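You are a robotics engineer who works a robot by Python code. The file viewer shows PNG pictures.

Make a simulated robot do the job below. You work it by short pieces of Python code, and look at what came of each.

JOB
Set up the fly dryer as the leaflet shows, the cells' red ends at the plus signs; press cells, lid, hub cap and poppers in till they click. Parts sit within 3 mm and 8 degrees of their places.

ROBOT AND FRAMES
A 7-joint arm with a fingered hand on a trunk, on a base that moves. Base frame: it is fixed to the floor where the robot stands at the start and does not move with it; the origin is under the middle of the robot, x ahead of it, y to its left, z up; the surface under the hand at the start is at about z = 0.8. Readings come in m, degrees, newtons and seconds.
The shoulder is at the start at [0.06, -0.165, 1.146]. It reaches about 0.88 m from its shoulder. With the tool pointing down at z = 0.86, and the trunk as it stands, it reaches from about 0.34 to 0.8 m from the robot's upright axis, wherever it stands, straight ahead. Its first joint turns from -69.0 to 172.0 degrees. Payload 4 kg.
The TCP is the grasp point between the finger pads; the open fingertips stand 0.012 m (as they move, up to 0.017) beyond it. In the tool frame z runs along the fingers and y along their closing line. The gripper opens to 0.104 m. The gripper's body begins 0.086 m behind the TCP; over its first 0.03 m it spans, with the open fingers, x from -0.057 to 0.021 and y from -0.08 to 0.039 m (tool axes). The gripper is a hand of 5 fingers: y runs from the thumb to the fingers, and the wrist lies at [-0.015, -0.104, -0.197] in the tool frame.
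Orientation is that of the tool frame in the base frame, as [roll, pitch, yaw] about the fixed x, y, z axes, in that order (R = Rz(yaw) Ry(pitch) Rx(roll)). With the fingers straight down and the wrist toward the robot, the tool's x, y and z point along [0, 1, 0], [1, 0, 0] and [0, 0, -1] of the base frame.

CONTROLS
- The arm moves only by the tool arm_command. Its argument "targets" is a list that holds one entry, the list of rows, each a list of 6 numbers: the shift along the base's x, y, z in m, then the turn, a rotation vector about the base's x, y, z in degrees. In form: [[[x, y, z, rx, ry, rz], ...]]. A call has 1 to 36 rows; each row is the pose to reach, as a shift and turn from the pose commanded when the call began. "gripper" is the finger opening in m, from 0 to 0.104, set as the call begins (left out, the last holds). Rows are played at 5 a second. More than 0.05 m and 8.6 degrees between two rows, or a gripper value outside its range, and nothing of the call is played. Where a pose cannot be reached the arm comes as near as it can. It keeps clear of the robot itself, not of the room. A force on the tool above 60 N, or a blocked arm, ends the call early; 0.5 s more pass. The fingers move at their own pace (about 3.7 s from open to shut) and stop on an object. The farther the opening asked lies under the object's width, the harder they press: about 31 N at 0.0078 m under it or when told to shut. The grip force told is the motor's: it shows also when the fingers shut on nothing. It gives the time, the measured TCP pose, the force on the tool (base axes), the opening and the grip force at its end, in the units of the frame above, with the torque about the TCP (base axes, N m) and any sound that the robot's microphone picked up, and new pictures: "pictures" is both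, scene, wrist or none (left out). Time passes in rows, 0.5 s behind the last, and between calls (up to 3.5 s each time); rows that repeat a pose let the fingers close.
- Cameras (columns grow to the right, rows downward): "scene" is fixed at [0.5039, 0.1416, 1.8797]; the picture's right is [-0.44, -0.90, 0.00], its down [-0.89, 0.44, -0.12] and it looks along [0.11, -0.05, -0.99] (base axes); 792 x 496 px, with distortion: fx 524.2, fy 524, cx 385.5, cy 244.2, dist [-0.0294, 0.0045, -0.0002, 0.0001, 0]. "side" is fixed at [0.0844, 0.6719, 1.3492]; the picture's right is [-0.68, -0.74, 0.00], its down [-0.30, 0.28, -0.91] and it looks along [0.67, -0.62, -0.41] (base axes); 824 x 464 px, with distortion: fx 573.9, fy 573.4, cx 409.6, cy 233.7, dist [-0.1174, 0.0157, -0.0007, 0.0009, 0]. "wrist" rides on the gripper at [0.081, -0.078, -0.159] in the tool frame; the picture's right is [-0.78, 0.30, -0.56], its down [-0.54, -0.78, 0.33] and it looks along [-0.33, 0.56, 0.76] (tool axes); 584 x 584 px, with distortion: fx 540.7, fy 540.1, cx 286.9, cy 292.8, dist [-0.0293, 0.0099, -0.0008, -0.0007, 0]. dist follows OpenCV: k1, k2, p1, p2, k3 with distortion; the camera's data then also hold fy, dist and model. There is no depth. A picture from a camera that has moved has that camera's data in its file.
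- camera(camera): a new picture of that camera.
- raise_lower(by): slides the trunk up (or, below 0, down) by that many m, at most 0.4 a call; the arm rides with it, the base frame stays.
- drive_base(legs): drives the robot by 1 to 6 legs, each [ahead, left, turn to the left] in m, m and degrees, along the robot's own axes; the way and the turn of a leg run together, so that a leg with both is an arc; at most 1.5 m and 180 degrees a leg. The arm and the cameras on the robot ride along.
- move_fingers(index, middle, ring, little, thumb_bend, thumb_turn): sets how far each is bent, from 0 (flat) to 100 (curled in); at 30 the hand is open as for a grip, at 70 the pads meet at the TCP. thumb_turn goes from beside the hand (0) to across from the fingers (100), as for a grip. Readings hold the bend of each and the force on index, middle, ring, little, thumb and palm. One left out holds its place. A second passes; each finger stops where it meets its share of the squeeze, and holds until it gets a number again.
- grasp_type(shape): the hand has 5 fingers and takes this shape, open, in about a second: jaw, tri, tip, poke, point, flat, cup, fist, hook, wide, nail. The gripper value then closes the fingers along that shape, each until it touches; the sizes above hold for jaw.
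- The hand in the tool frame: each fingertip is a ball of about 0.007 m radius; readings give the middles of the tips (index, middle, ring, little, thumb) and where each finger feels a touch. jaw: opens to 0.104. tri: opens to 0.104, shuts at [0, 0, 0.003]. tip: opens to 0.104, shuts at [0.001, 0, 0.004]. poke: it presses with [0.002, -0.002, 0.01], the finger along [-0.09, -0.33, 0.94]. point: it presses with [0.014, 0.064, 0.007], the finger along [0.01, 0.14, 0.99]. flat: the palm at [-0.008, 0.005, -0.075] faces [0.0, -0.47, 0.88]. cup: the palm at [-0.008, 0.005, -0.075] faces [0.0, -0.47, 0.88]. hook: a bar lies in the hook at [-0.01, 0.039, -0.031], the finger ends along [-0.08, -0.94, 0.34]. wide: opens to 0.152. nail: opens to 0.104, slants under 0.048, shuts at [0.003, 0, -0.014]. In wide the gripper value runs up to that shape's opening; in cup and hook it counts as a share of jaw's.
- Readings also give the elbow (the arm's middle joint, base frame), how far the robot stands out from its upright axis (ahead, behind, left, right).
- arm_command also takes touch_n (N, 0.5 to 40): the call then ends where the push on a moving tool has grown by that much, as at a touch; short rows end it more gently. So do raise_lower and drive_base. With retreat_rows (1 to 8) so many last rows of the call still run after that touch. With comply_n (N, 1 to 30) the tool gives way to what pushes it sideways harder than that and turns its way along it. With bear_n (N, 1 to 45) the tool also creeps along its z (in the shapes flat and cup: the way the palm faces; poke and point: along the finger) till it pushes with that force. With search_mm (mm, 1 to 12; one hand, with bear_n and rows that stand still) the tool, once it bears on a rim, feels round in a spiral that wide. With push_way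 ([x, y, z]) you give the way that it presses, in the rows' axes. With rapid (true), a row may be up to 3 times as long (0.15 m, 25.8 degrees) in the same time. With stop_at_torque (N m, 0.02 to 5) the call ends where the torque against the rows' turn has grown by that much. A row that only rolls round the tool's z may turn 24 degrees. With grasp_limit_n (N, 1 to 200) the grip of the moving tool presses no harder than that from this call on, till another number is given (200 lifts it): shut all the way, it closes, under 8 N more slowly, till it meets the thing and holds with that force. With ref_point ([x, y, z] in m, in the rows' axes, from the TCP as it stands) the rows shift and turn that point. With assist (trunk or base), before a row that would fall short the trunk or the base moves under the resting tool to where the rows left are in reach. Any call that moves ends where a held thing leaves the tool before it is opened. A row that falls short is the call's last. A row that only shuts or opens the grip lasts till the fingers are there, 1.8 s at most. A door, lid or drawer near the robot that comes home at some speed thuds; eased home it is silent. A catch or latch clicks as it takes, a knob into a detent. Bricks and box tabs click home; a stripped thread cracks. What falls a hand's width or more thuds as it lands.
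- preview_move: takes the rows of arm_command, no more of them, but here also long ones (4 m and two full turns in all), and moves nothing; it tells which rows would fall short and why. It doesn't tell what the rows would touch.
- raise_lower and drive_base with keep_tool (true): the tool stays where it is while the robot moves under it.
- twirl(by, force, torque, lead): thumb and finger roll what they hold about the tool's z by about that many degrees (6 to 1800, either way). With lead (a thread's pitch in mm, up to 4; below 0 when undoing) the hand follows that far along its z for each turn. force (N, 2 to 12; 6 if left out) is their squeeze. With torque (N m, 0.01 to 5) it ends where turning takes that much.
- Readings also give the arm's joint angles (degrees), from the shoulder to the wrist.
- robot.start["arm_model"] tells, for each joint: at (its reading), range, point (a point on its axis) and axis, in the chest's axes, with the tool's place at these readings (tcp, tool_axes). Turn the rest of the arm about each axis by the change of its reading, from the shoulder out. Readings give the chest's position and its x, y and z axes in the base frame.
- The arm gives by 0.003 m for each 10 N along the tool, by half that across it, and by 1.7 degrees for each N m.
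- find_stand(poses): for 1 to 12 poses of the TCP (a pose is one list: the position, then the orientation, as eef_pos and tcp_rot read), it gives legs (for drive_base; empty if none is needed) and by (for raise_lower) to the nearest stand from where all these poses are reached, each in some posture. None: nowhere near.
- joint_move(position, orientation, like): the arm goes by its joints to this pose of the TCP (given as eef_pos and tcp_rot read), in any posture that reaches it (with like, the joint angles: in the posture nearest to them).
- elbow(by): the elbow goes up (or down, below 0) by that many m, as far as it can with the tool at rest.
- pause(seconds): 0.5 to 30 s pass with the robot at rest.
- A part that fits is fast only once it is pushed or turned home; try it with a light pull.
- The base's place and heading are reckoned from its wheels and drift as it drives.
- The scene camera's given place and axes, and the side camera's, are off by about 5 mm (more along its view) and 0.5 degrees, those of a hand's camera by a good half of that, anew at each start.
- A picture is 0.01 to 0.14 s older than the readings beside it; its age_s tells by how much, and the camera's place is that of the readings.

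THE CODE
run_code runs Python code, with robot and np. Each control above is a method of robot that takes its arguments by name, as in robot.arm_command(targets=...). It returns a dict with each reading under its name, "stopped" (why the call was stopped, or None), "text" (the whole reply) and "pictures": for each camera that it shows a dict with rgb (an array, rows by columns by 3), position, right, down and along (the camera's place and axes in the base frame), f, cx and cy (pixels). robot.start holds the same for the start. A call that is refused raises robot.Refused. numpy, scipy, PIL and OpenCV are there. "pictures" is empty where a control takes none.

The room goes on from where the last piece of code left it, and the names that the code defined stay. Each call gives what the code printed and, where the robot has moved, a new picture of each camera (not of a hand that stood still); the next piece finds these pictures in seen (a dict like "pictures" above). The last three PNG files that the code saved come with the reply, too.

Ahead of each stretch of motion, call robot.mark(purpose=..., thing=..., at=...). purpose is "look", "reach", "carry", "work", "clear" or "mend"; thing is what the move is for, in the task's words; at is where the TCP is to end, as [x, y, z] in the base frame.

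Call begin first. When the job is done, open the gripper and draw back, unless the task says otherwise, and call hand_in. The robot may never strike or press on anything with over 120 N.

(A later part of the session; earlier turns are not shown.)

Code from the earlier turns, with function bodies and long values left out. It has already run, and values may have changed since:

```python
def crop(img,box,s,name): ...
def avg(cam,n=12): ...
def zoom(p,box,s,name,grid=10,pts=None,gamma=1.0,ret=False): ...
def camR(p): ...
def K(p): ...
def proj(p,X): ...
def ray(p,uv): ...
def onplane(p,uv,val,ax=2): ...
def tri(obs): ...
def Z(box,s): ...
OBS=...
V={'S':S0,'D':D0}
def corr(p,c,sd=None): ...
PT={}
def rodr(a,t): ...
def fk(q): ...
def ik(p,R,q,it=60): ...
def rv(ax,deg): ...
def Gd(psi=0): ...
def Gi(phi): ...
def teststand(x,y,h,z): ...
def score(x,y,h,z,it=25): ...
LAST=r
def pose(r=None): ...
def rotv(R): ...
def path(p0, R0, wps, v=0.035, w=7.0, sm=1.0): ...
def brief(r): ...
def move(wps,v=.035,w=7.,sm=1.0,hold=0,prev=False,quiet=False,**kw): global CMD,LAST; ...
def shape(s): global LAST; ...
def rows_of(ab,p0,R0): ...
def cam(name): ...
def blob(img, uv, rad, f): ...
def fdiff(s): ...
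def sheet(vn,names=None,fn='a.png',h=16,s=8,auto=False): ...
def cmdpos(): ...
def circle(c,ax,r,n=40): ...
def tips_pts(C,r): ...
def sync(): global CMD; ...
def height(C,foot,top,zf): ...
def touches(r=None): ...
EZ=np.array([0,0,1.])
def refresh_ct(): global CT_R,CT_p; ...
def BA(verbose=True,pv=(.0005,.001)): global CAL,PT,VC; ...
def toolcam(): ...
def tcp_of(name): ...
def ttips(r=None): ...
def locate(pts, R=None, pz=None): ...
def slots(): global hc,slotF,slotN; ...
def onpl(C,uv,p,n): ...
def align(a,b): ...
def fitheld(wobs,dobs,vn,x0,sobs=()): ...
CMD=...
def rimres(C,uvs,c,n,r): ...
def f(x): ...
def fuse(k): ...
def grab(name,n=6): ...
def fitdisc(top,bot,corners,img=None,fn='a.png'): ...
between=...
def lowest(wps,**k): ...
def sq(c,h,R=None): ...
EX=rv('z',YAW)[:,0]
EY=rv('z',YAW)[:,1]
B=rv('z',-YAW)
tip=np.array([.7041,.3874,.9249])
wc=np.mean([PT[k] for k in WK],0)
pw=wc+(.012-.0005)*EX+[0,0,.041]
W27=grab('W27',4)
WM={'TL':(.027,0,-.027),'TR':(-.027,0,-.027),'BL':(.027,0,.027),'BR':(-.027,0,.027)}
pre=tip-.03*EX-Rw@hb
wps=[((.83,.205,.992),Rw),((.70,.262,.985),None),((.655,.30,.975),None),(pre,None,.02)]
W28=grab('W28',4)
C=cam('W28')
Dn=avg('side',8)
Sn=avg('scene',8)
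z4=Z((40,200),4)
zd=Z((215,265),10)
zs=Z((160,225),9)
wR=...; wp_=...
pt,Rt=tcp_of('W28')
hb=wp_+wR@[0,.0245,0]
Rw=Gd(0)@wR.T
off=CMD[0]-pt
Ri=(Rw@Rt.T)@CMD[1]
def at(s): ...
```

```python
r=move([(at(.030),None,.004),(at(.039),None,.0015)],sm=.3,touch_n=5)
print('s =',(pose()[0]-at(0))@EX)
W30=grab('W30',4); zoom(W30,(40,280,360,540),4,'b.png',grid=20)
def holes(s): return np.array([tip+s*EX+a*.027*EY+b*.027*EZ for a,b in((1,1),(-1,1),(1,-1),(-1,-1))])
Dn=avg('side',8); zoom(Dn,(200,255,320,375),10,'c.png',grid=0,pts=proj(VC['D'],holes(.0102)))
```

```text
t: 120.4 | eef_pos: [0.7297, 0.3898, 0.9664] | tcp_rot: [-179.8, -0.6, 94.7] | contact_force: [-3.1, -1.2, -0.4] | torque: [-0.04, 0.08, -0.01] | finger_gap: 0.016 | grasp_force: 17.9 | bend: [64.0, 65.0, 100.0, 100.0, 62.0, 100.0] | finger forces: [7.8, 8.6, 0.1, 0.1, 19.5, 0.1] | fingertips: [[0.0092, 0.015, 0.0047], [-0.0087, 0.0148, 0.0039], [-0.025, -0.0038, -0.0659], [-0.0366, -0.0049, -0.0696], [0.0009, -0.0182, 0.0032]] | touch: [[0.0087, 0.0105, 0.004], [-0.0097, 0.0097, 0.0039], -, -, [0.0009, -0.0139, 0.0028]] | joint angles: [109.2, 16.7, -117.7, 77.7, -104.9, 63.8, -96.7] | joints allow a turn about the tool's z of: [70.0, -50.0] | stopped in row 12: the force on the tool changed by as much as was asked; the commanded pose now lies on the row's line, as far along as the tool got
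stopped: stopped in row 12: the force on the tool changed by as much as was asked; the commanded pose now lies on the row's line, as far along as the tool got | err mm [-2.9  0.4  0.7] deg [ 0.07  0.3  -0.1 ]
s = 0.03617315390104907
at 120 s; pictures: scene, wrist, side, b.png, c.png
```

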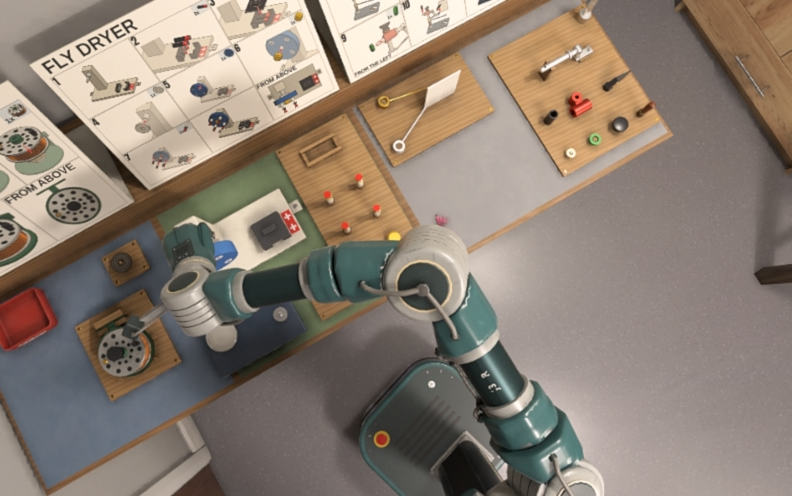

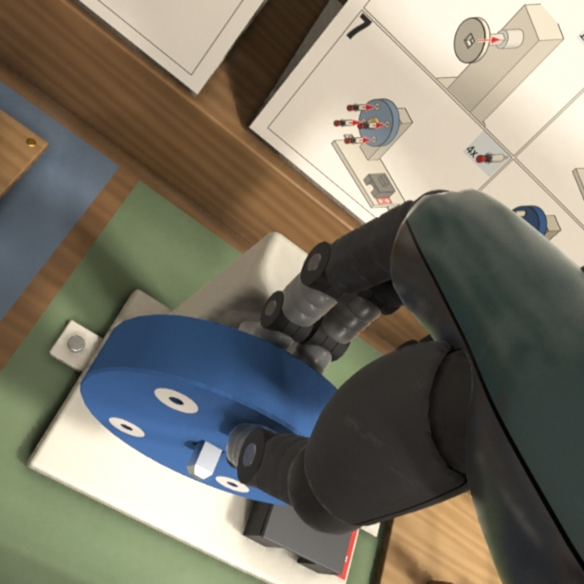

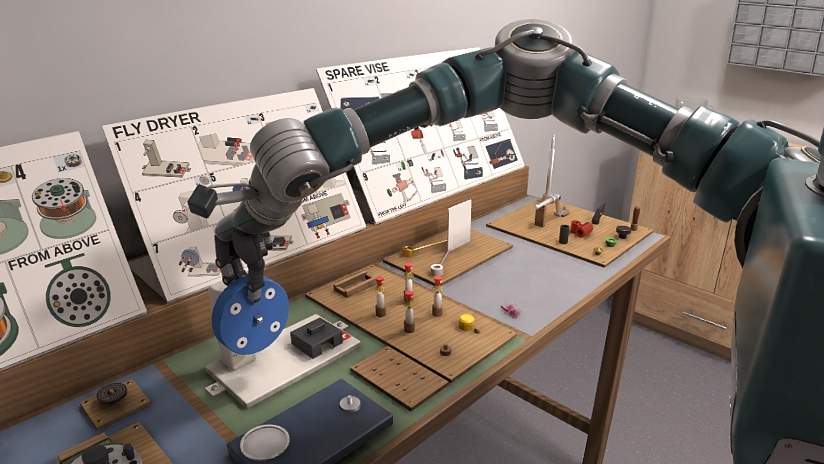

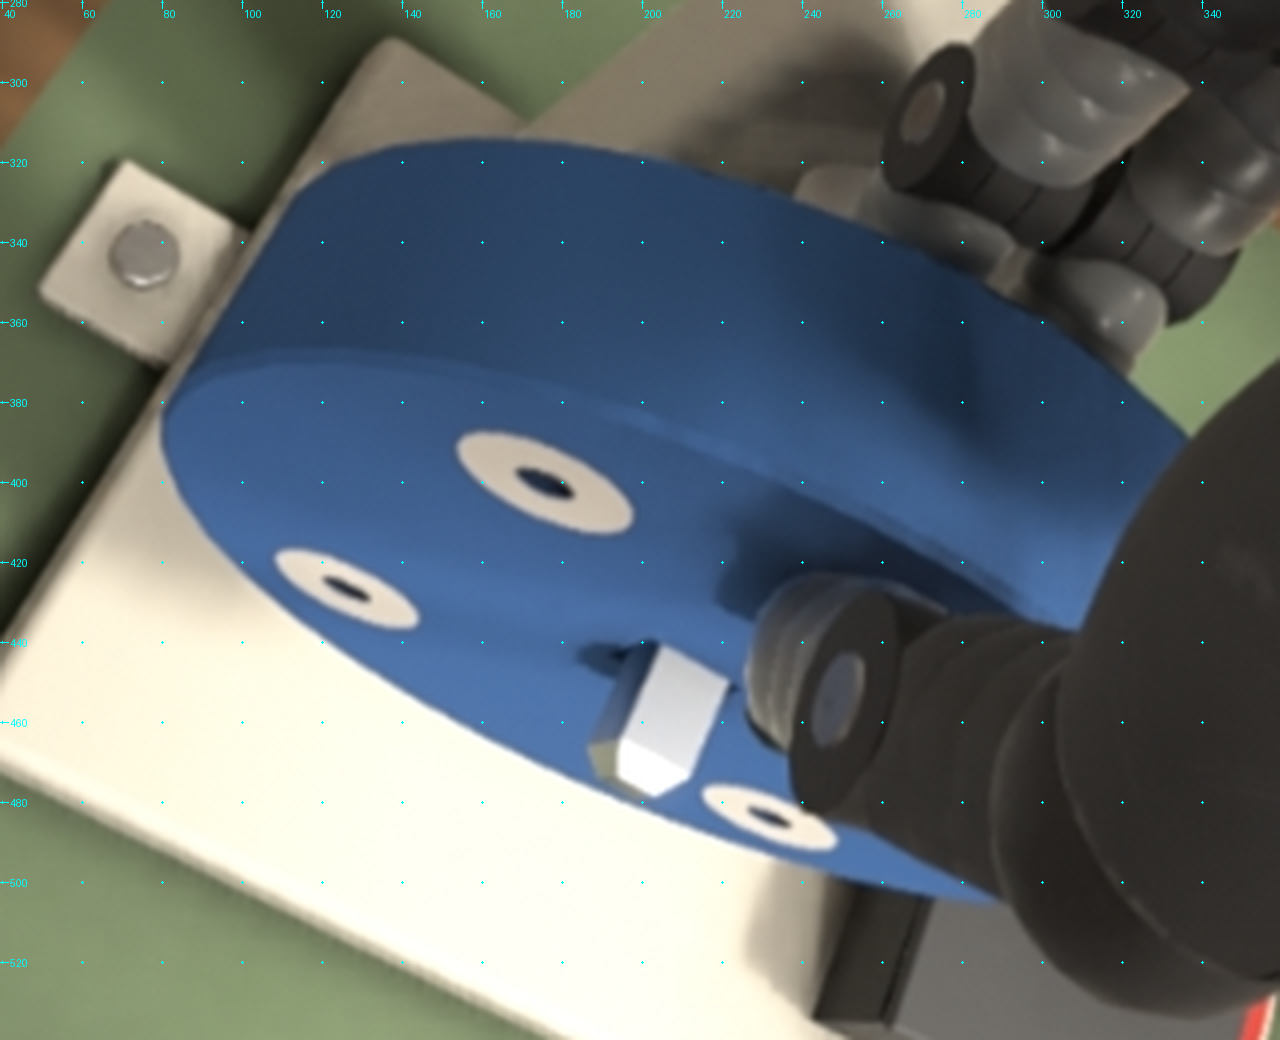

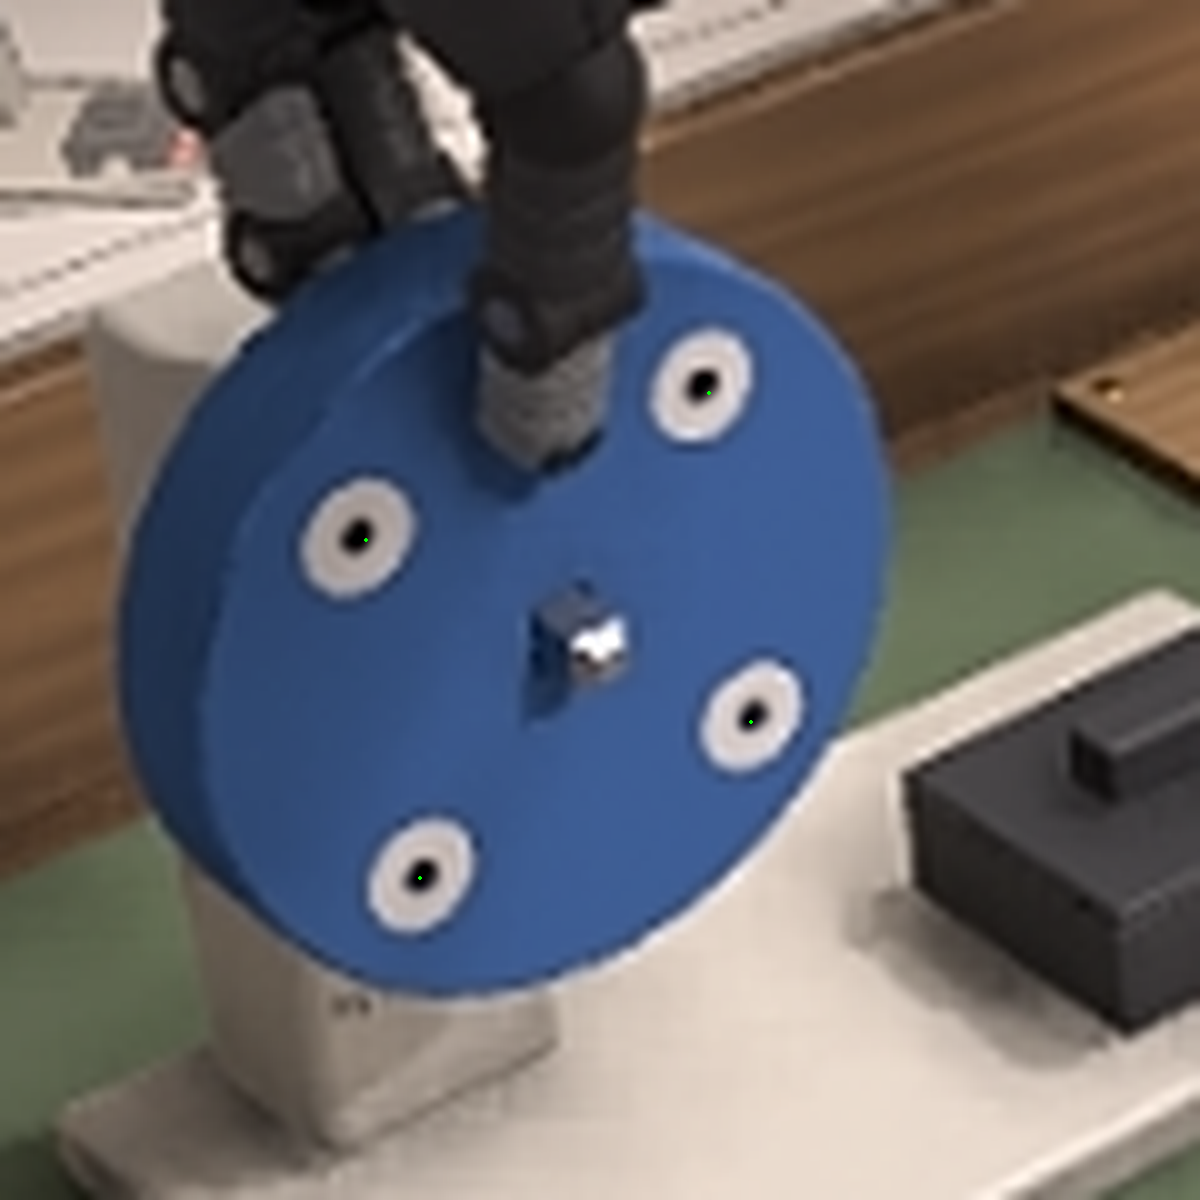

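```python
CMD=(None,Ri); p=sync()
robot.mark(purpose='clear',thing='blue wheel',at=list(p+[0,0,.04]))
move([(p-.001*EX,None)],sm=.1,gripper=.042)
p=CMD[0].copy(); pc=PT['cap']*[1,1,0]; Rg=Gd(-60); pg=pc-.0008*Rg[:,1]
robot.mark(purpose='reach',thing='hub cap',at=[pg[0],pg[1],.8235])
wps=[(p+[0,0,.042],None,.016),((.68,.27,1.0),Gd(-15)),(pg+[0,.025,.925],Gd(-55)),(pg+[0,0,.89],Rg),(pg+[0,0,.852],None,.018)]
move(wps,prev=True); move(wps,sm=.8)
W31=grab('W31',4); C=cam('W31')
zoom(W31,(150,320,330,500),6,'b.png',grid=20,pts=np.vstack([proj(C,circle(PT['cap'],EZ,.0105)),proj(C,circle(pc+[0,0,.808],EZ,.013))]))
zoom(W31,(60,100,300,320),5,'a.png',grid=20)
Sn=avg('scene',8); zoom(Sn,(160,205,260,305),10,'c.png',grid=0,pts=np.vstack([proj(VC['S'],circle(tip+.0427*EX,EX,.022)),proj(VC['S'],circle(tip+.0107*EX,EX,.055))]))
```

```text
t: 121.2 | eef_pos: [0.7295, 0.3894, 0.9661] | tcp_rot: [179.8, -0.8, 94.7] | contact_force: [-1.1, 0.3, -0.2] | torque: [0.01, 0.02, 0.0] | finger_gap: 0.0217 | grasp_force: 0.0 | bend: [61.0, 62.0, 100.0, 100.0, 60.0, 100.0] | finger forces: [0.0, 0.1, 0.0, 0.0, 0.0, 0.0] | fingertips: [[0.0091, 0.0176, 0.0046], [-0.0087, 0.0171, 0.0039], [-0.025, -0.0038, -0.0659], [-0.0366, -0.0049, -0.0696], [0.0005, -0.0221, 0.0039]] | joint angles: [109.3, 16.9, -117.9, 78.3, -105.4, 63.8, -96.1] | joints allow a turn about the tool's z of: [70.0, -50.0]
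stopped: None | err mm [0.5 0.6 0.2] deg [ 0.3  -0.08 -0.1 ]
18 rows; every row is in reach
fingertips at the last pose, as now bent (base frame): [[0.643, 0.046, 0.848], [0.628, 0.036, 0.848], [0.601, 0.049, 0.916], [0.59, 0.043, 0.921], [0.61, 0.079, 0.848]]
t: 125.5 | eef_pos: [0.6237, 0.0572, 0.8525] | tcp_rot: [-179.9, 0.1, 33.2] | contact_force: [0.0, 0.2, 0.0] | torque: [-0.01, -0.01, -0.01] | finger_gap: 0.0403 | grasp_force: 0.0 | bend: [54.0, 54.0, 95.0, 96.0, 55.0, 100.0] | finger forces: [0.0, 0.0, 0.0, 0.0, 0.0, 0.0] | fingertips: [[0.0092, 0.0283, 0.0037], [-0.0091, 0.028, 0.0042], [-0.0254, -0.0069, -0.0549], [-0.0359, -0.0079, -0.0627], [0.0011, -0.0287, 0.0029]] | joint angles: [104.4, 55.0, -125.6, 116.3, -117.7, 93.5, -38.9] | joints allow a turn about the tool's z of: [240.0, -100.0]
stopped: None | err mm [-0.  -1.   0.5] deg [ 0.03  0.14 -0.2 ]
at 126 s; pictures: scene, wrist, side, b.png, a.png, c.png
```

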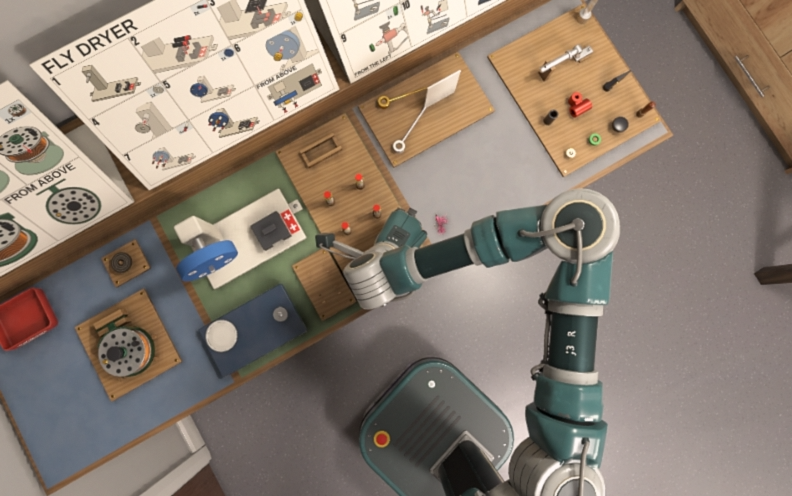

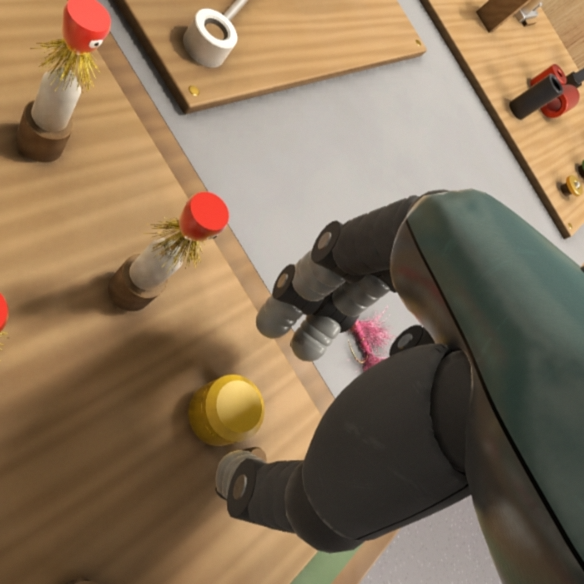

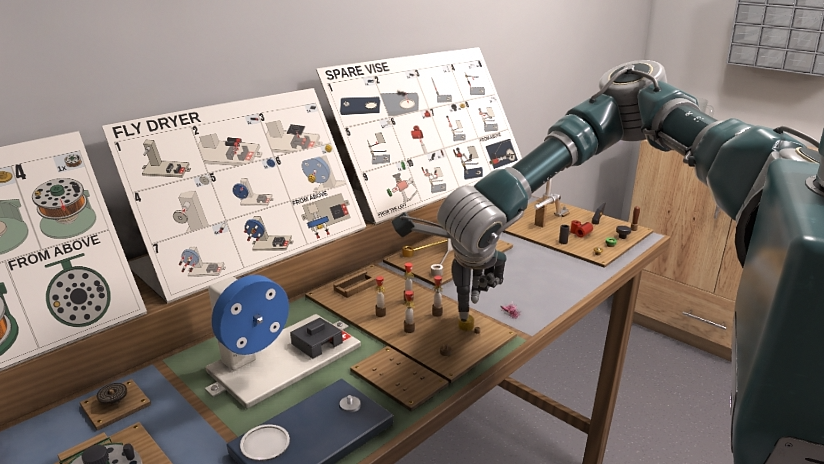

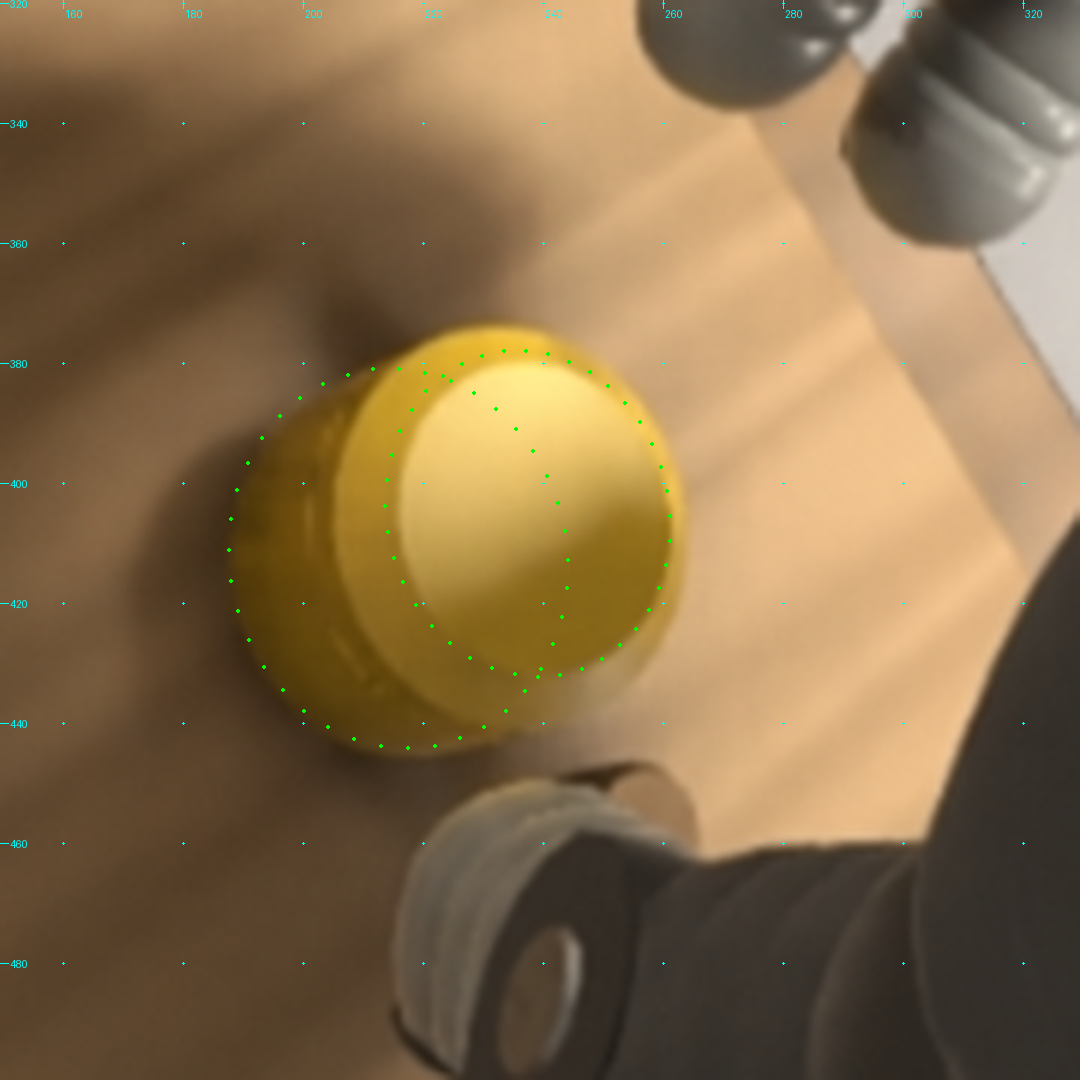

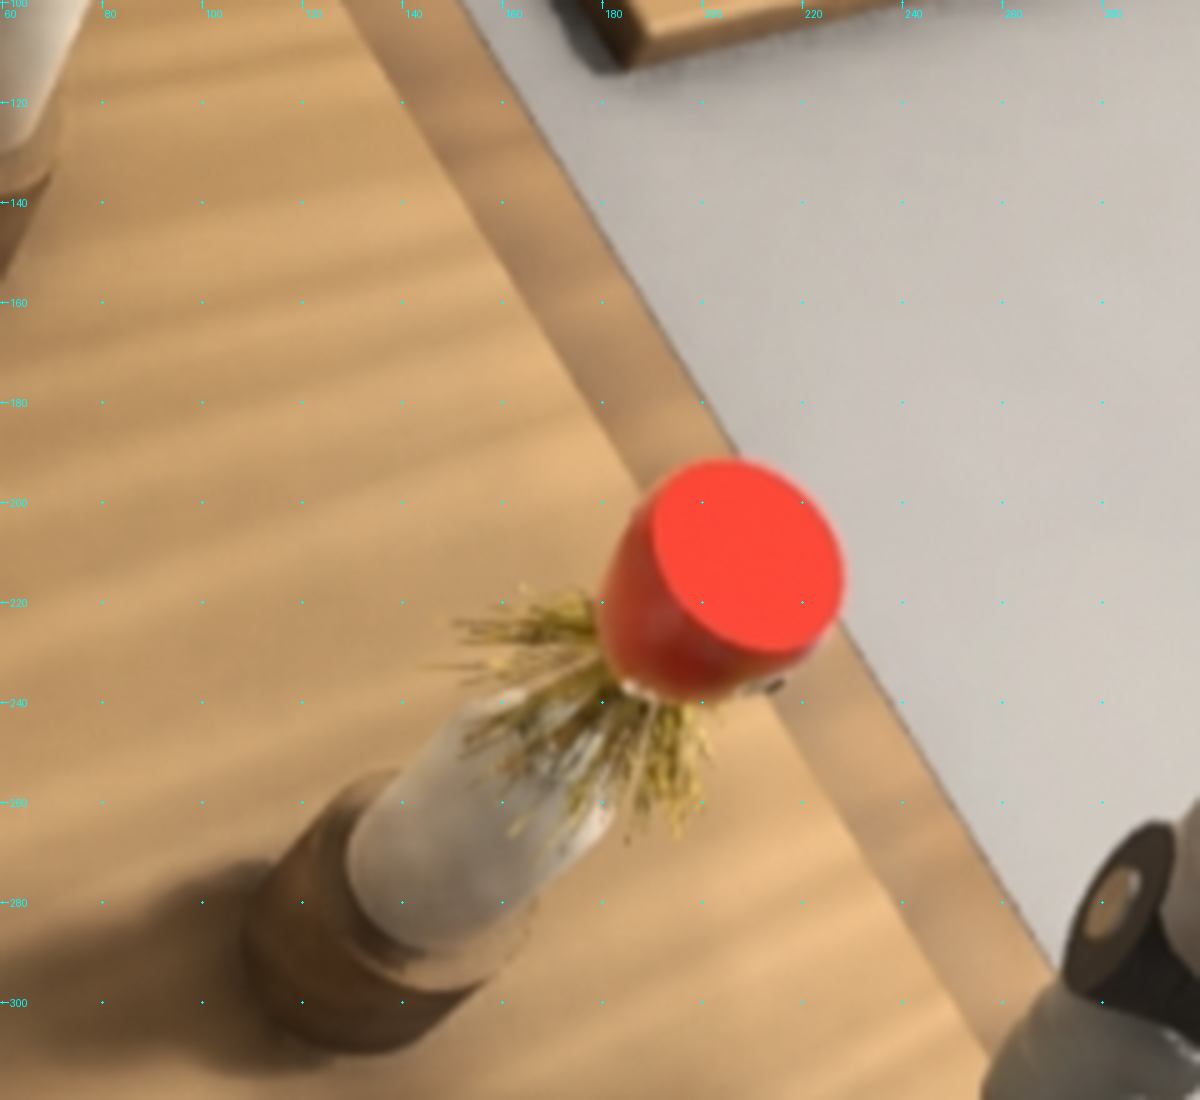

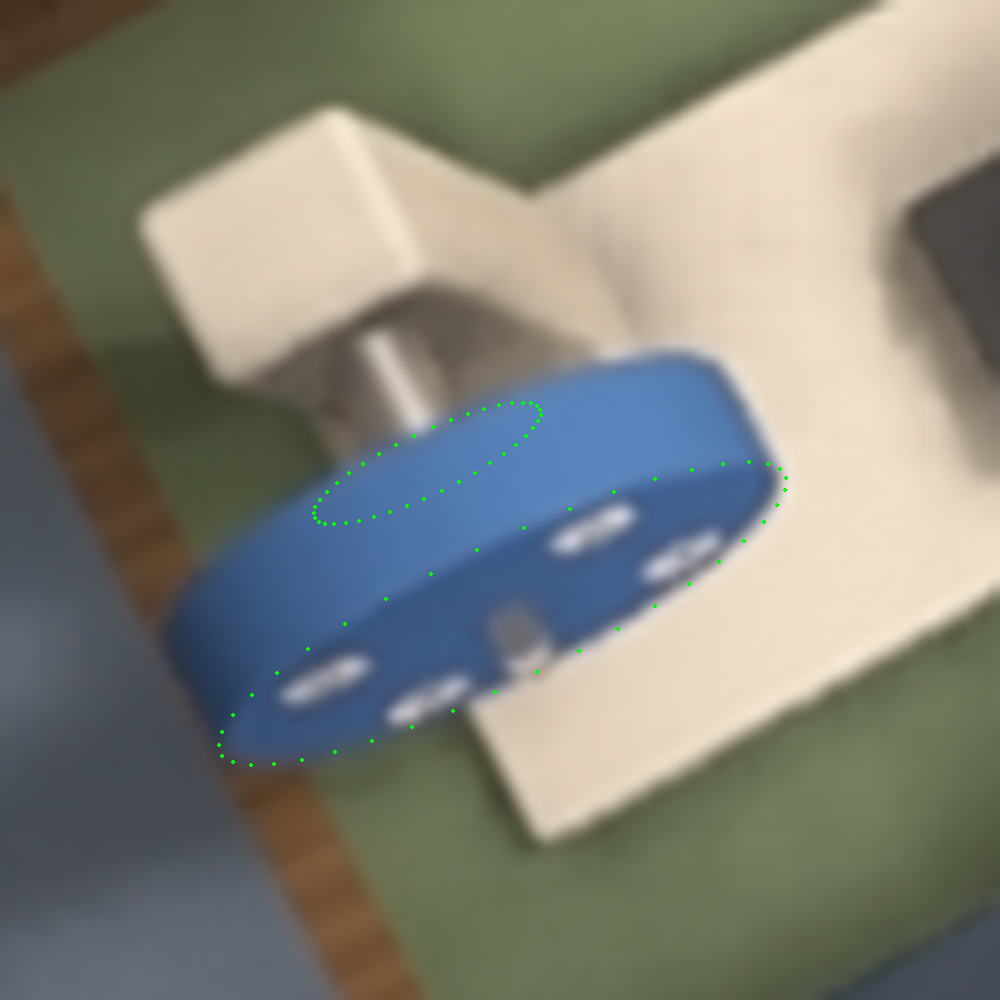

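```python
OBS['cap']['W31']=Z((150,320),6)(535,519); OBS['pD']['W31']=Z((60,100),5)(749,555)
move([(pg+[0,0,.823],None)],v=.007,sm=.5,gripper=.036)
move([(CMD[0],None)],sm=.1,hold=2,gripper=0.0,grasp_limit_n=14)
if LAST['finger_gap']>.012 and LAST['grasp_force']>8:
    robot.mark(purpose='carry',thing='hub cap',at=list(tip-.004*EX))
    Wa=avg('wrist',3)
    Ri=Gi(60); pre=tip-.035*EX-Ri@[-.0005,0,.015]
    wps=[(pg+[0,0,.835],None,.008),(pg+[-.015,.02,.88],None,.02),((.595,.2,.915),between(Rg,Ri,.25)),(pre-.02*EX-.01*EY,between(Rg,Ri,.93)),(pre,Ri,.015)]
    move(wps,prev=True); lo=lowest(wps)
    move(wps,sm=.9)
W32=grab('W32',6); C=cam('W32')
zoom(W32,(150,320,330,500),7,'b.png',grid=20,pts=proj(C,tip))
zoom(Wa,(150,320,330,500),7,'a.png',grid=20)
Sn=avg('scene',8); zoom(Sn,(170,230,270,330),10,'c.png',grid=0)
```

```text
t: 127.0 | eef_pos: [0.6255, 0.0586, 0.8217] | tcp_rot: [-179.9, 0.0, 33.4] | contact_force: [0.6, 0.2, 0.0] | torque: [0.0, 0.02, -0.03] | finger_gap: 0.0346 | grasp_force: 0.1 | bend: [56.0, 56.0, 95.0, 96.0, 57.0, 100.0] | finger forces: [0.0, 0.0, 0.0, 0.0, 0.0, 0.0] | fingertips: [[0.0083, 0.0245, 0.0034], [-0.0086, 0.0261, 0.0041], [-0.0254, -0.0069, -0.0549], [-0.0357, -0.009, -0.0625], [-0.0001, -0.0261, 0.0029]] | joint angles: [100.6, 53.8, -126.5, 114.4, -120.3, 91.0, -37.0] | joints allow a turn about the tool's z of: [240.0, -100.0]
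stopped: None | err mm [ 1.8  0.4 -1.3] deg [ 0.08  0.06 -0.  ]
t: 128.9 | eef_pos: [0.6255, 0.0587, 0.8219] | tcp_rot: [-179.9, 0.0, 33.4] | contact_force: [0.2, 0.2, -0.7] | mean force: [0.14, -0.16, 0.04] | torque: [-0.01, 0.0, -0.01] | finger_gap: 0.0171 | grasp_force: 12.3 | bend: [63.0, 63.0, 100.0, 100.0, 63.0, 100.0] | finger forces: [5.2, 5.7, 0.1, 0.1, 10.6, 0.0] | fingertips: [[0.0082, 0.016, 0.004], [-0.0092, 0.0159, 0.004], [-0.0255, -0.0085, -0.0646], [-0.0365, -0.0086, -0.0689], [0.0001, -0.0177, 0.0033]] | touch: [[0.0064, 0.0118, 0.0045], [-0.0057, 0.0119, 0.0036], -, -, [0.0015, -0.0119, 0.0036]] | joint angles: [100.6, 53.8, -126.5, 114.5, -120.3, 91.0, -37.0] | joints allow a turn about the tool's z of: [240.0, -100.0]
stopped: None | err mm [ 1.8  0.5 -1.1] deg [ 0.08  0.06 -0.  ]
24 rows; every row is in reach
fingertips at the last pose, as now bent (base frame): [[0.66, 0.369, 0.915], [0.659, 0.384, 0.907], [0.589, 0.406, 0.919], [0.584, 0.415, 0.914], [0.657, 0.393, 0.94]]
lowest z of wrist, cam, knuckles.. [1.0077 0.9841 0.8528 0.8651 0.8615 0.9351 0.9351] max x [0.554  0.6484 0.6228 0.6707 0.5973 0.5964 0.5391]
t: 134.2 | eef_pos: [0.6546, 0.3857, 0.9249] | tcp_rot: [-90.0, -30.0, -86.6] | contact_force: [0.1, -0.2, 1.1] | torque: [0.01, -0.02, 0.02] | finger_gap: 0.017 | grasp_force: 14.1 | bend: [63.0, 63.0, 100.0, 100.0, 63.0, 100.0] | finger forces: [6.7, 7.4, 0.0, 0.0, 13.1, 0.1] | fingertips: [[0.0082, 0.016, 0.004], [-0.0092, 0.0159, 0.004], [-0.025, -0.0039, -0.0655], [-0.0373, -0.0054, -0.0708], [0.0001, -0.0177, 0.0033]] | touch: [[0.0061, 0.012, 0.004], [-0.0057, 0.0119, 0.0042], -, -, [0.0017, -0.0118, 0.003]] | joint angles: [88.3, 5.0, -111.5, 90.6, -139.2, 104.6, 91.3] | joints allow a turn about the tool's z of: [60.0, -60.0]
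stopped: None | err mm [ 0.4  1.7 -0.2] deg [ 0. -0. -0.]
at 134 s; pictures: scene, wrist, side, b.png, a.png, c.png
```

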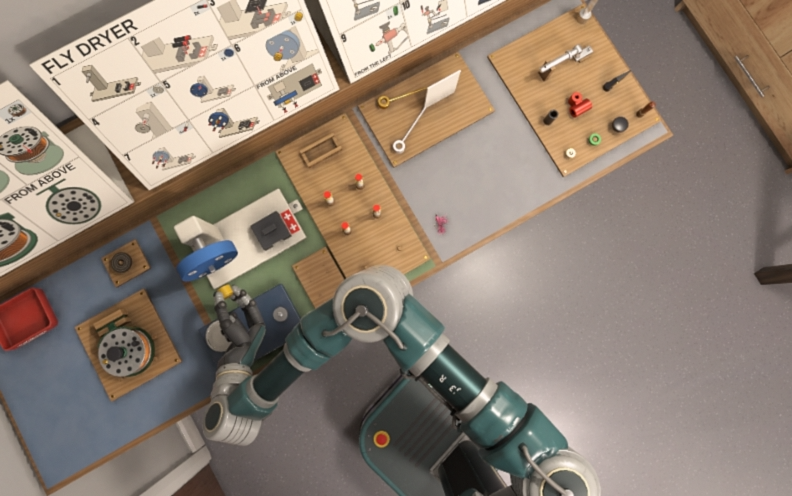

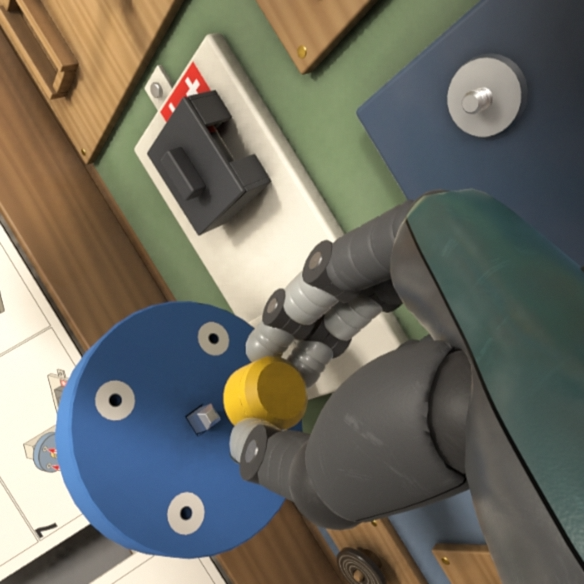

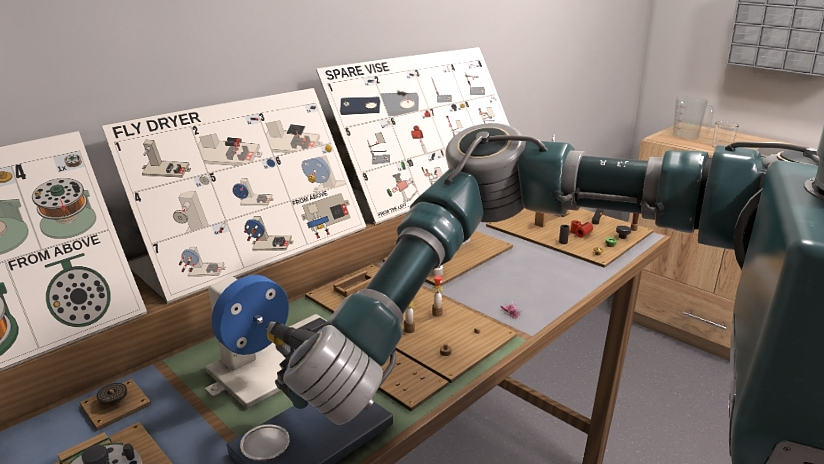

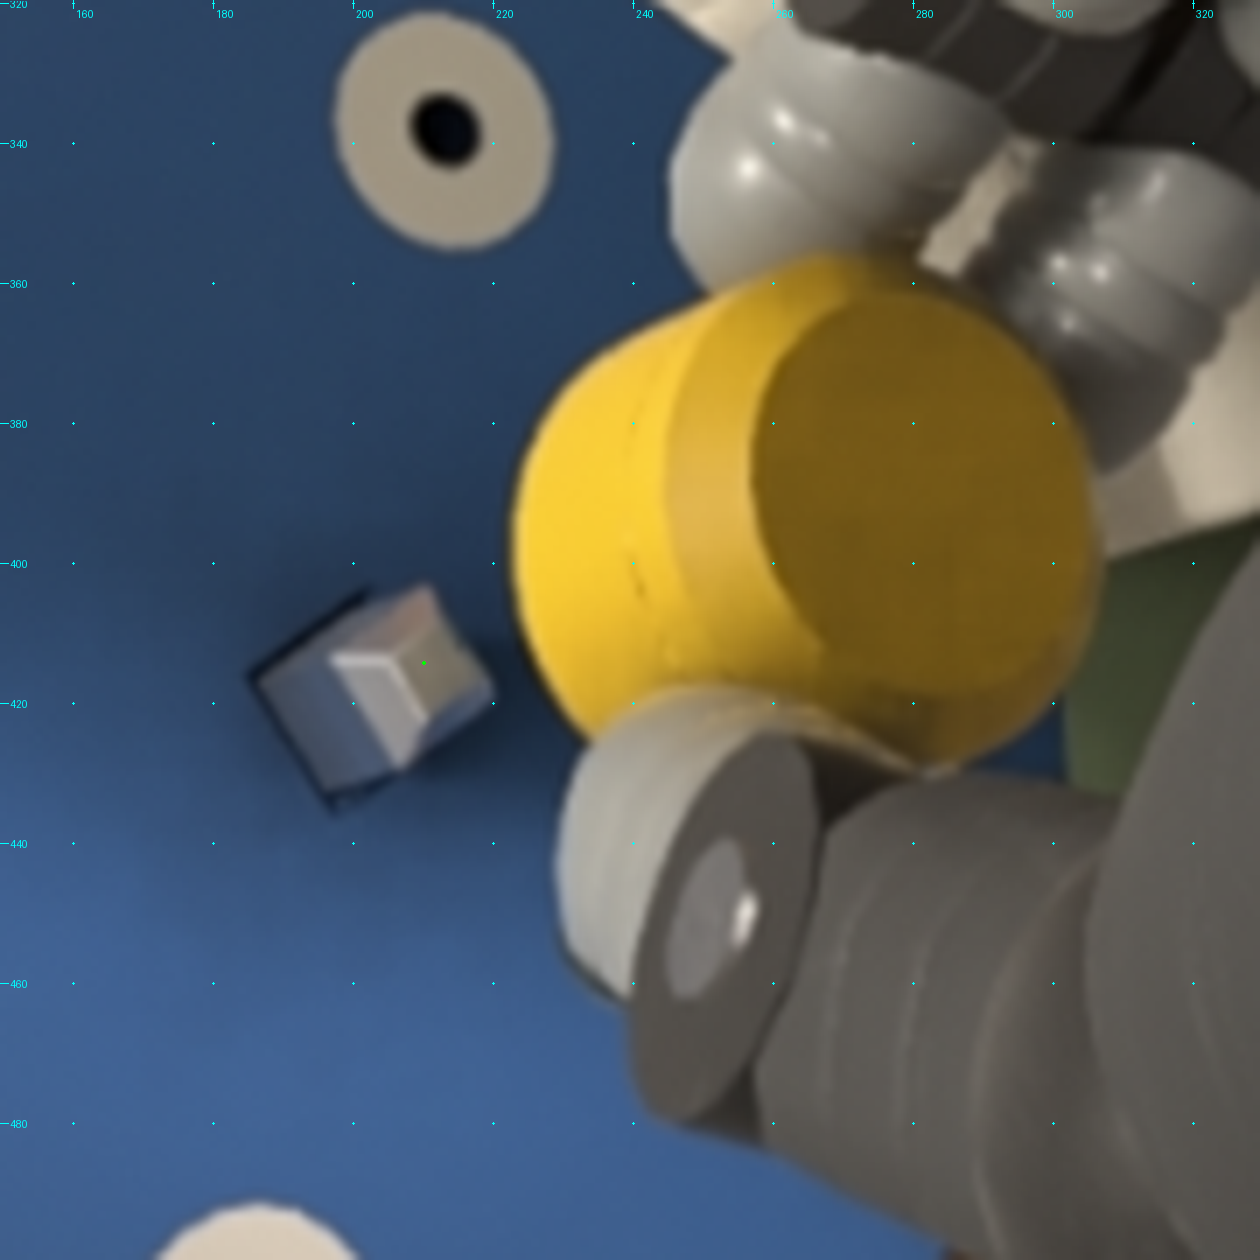

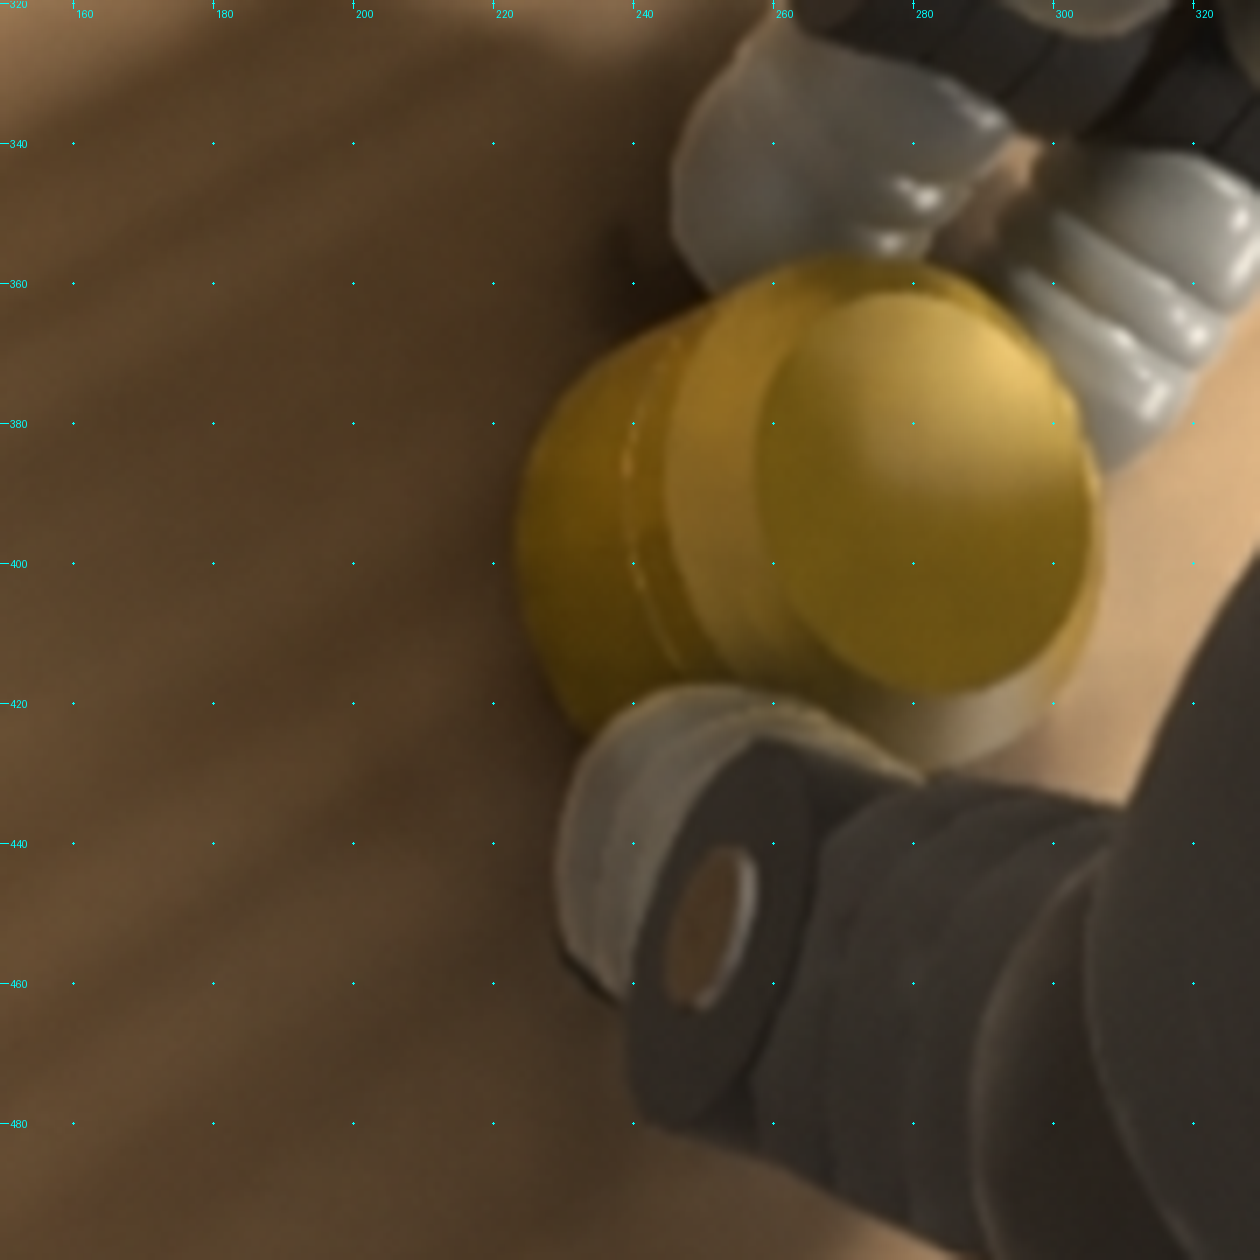

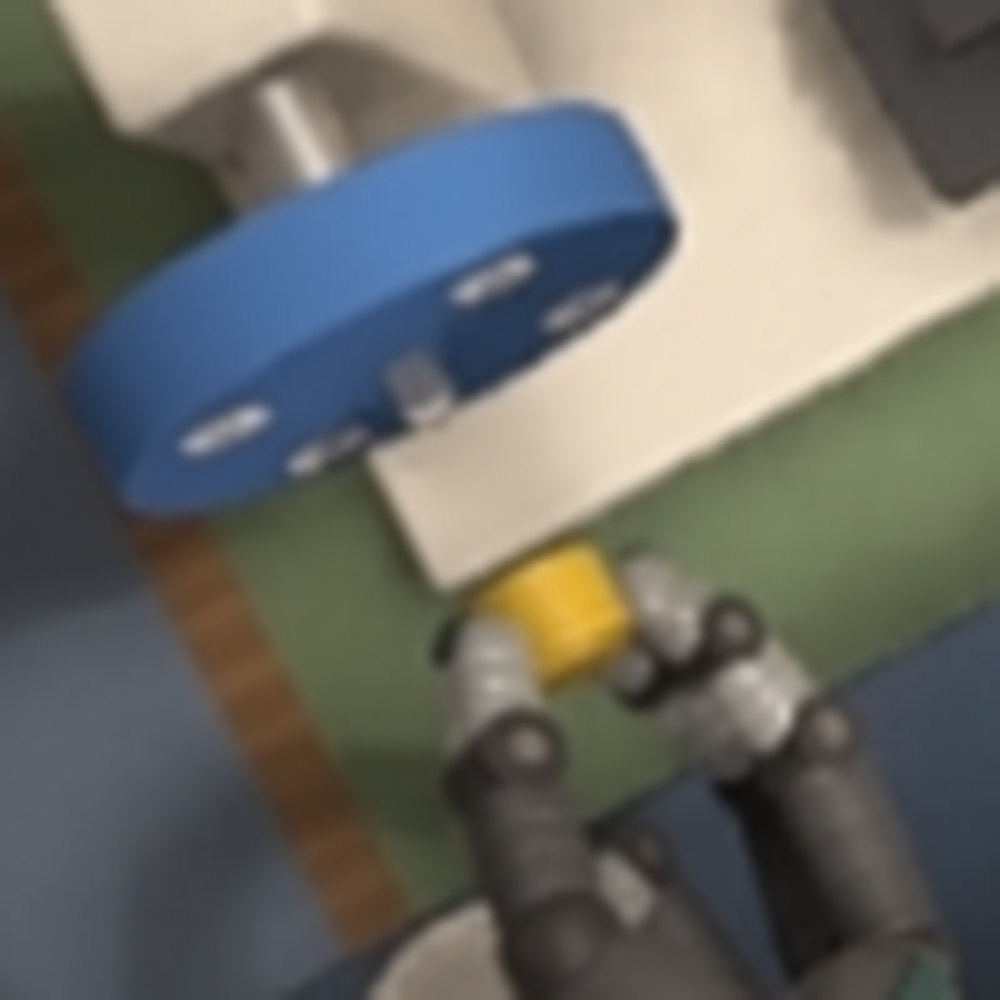

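```python
C=cam('W32'); TC=toolcam()
pt,Rt=tcp_of('W32'); print(pt,CMD[0],rotv(Rt@Ri.T))
z=Z((150,320),7)
capc=onpl(TC,z(921,490),np.array([0,0,-.003]),np.array([0,0,1.])); print('cap top centre tool',capc)
tp=onpl(C,z(425,668),tip,EX); print('tip seen',tp,(tp-tip)*1e3)
pts=np.vstack([proj(TC,circle([0,.0005,-.003],[0,0,1],.010)),proj(TC,circle([0,.0005,.015],[0,0,1],.013)),proj(C,[tip]),proj(C,holes(.0107))])
zoom(V['W32'],(80,290,380,584),3,'a.png',grid=0,pts=pts)
S=avg('scene',8); D=avg('side',8)
u=proj(VC['S'],[tip])[0]; print(u)
ptsS=np.vstack([proj(VC['S'],circle(pt+Rt@np.array([0,.0005,.015]),EX,.013)),proj(VC['S'],[tip])])
zoom(S,(u[0]-60,u[1]-50,u[0]+70,u[1]+80),7,'b.png',grid=0,pts=ptsS)
u=proj(VC['D'],[tip])[0]; print(u)
ptsD=np.vstack([proj(VC['D'],circle(pt+Rt@np.array([0,.0005,.015]),EX,.013)),proj(VC['D'],[tip])])
zoom(D,(u[0]-70,u[1]-70,u[0]+90,u[1]+90),6,'c.png',grid=0,pts=ptsD)
```

```text
[0.655  0.3848 0.9252] [0.6542 0.384  0.9252] [-0.023   0.0144 -0.012 ]
cap top centre tool [-0.0012  0.0016 -0.003 ]
tip seen [0.7041 0.3877 0.925 ] [-0.0175  0.2949  0.1315]
[213.0829 271.0366]
[260.0309 320.8209]
at 134 s; pictures: a.png, b.png, c.png
```

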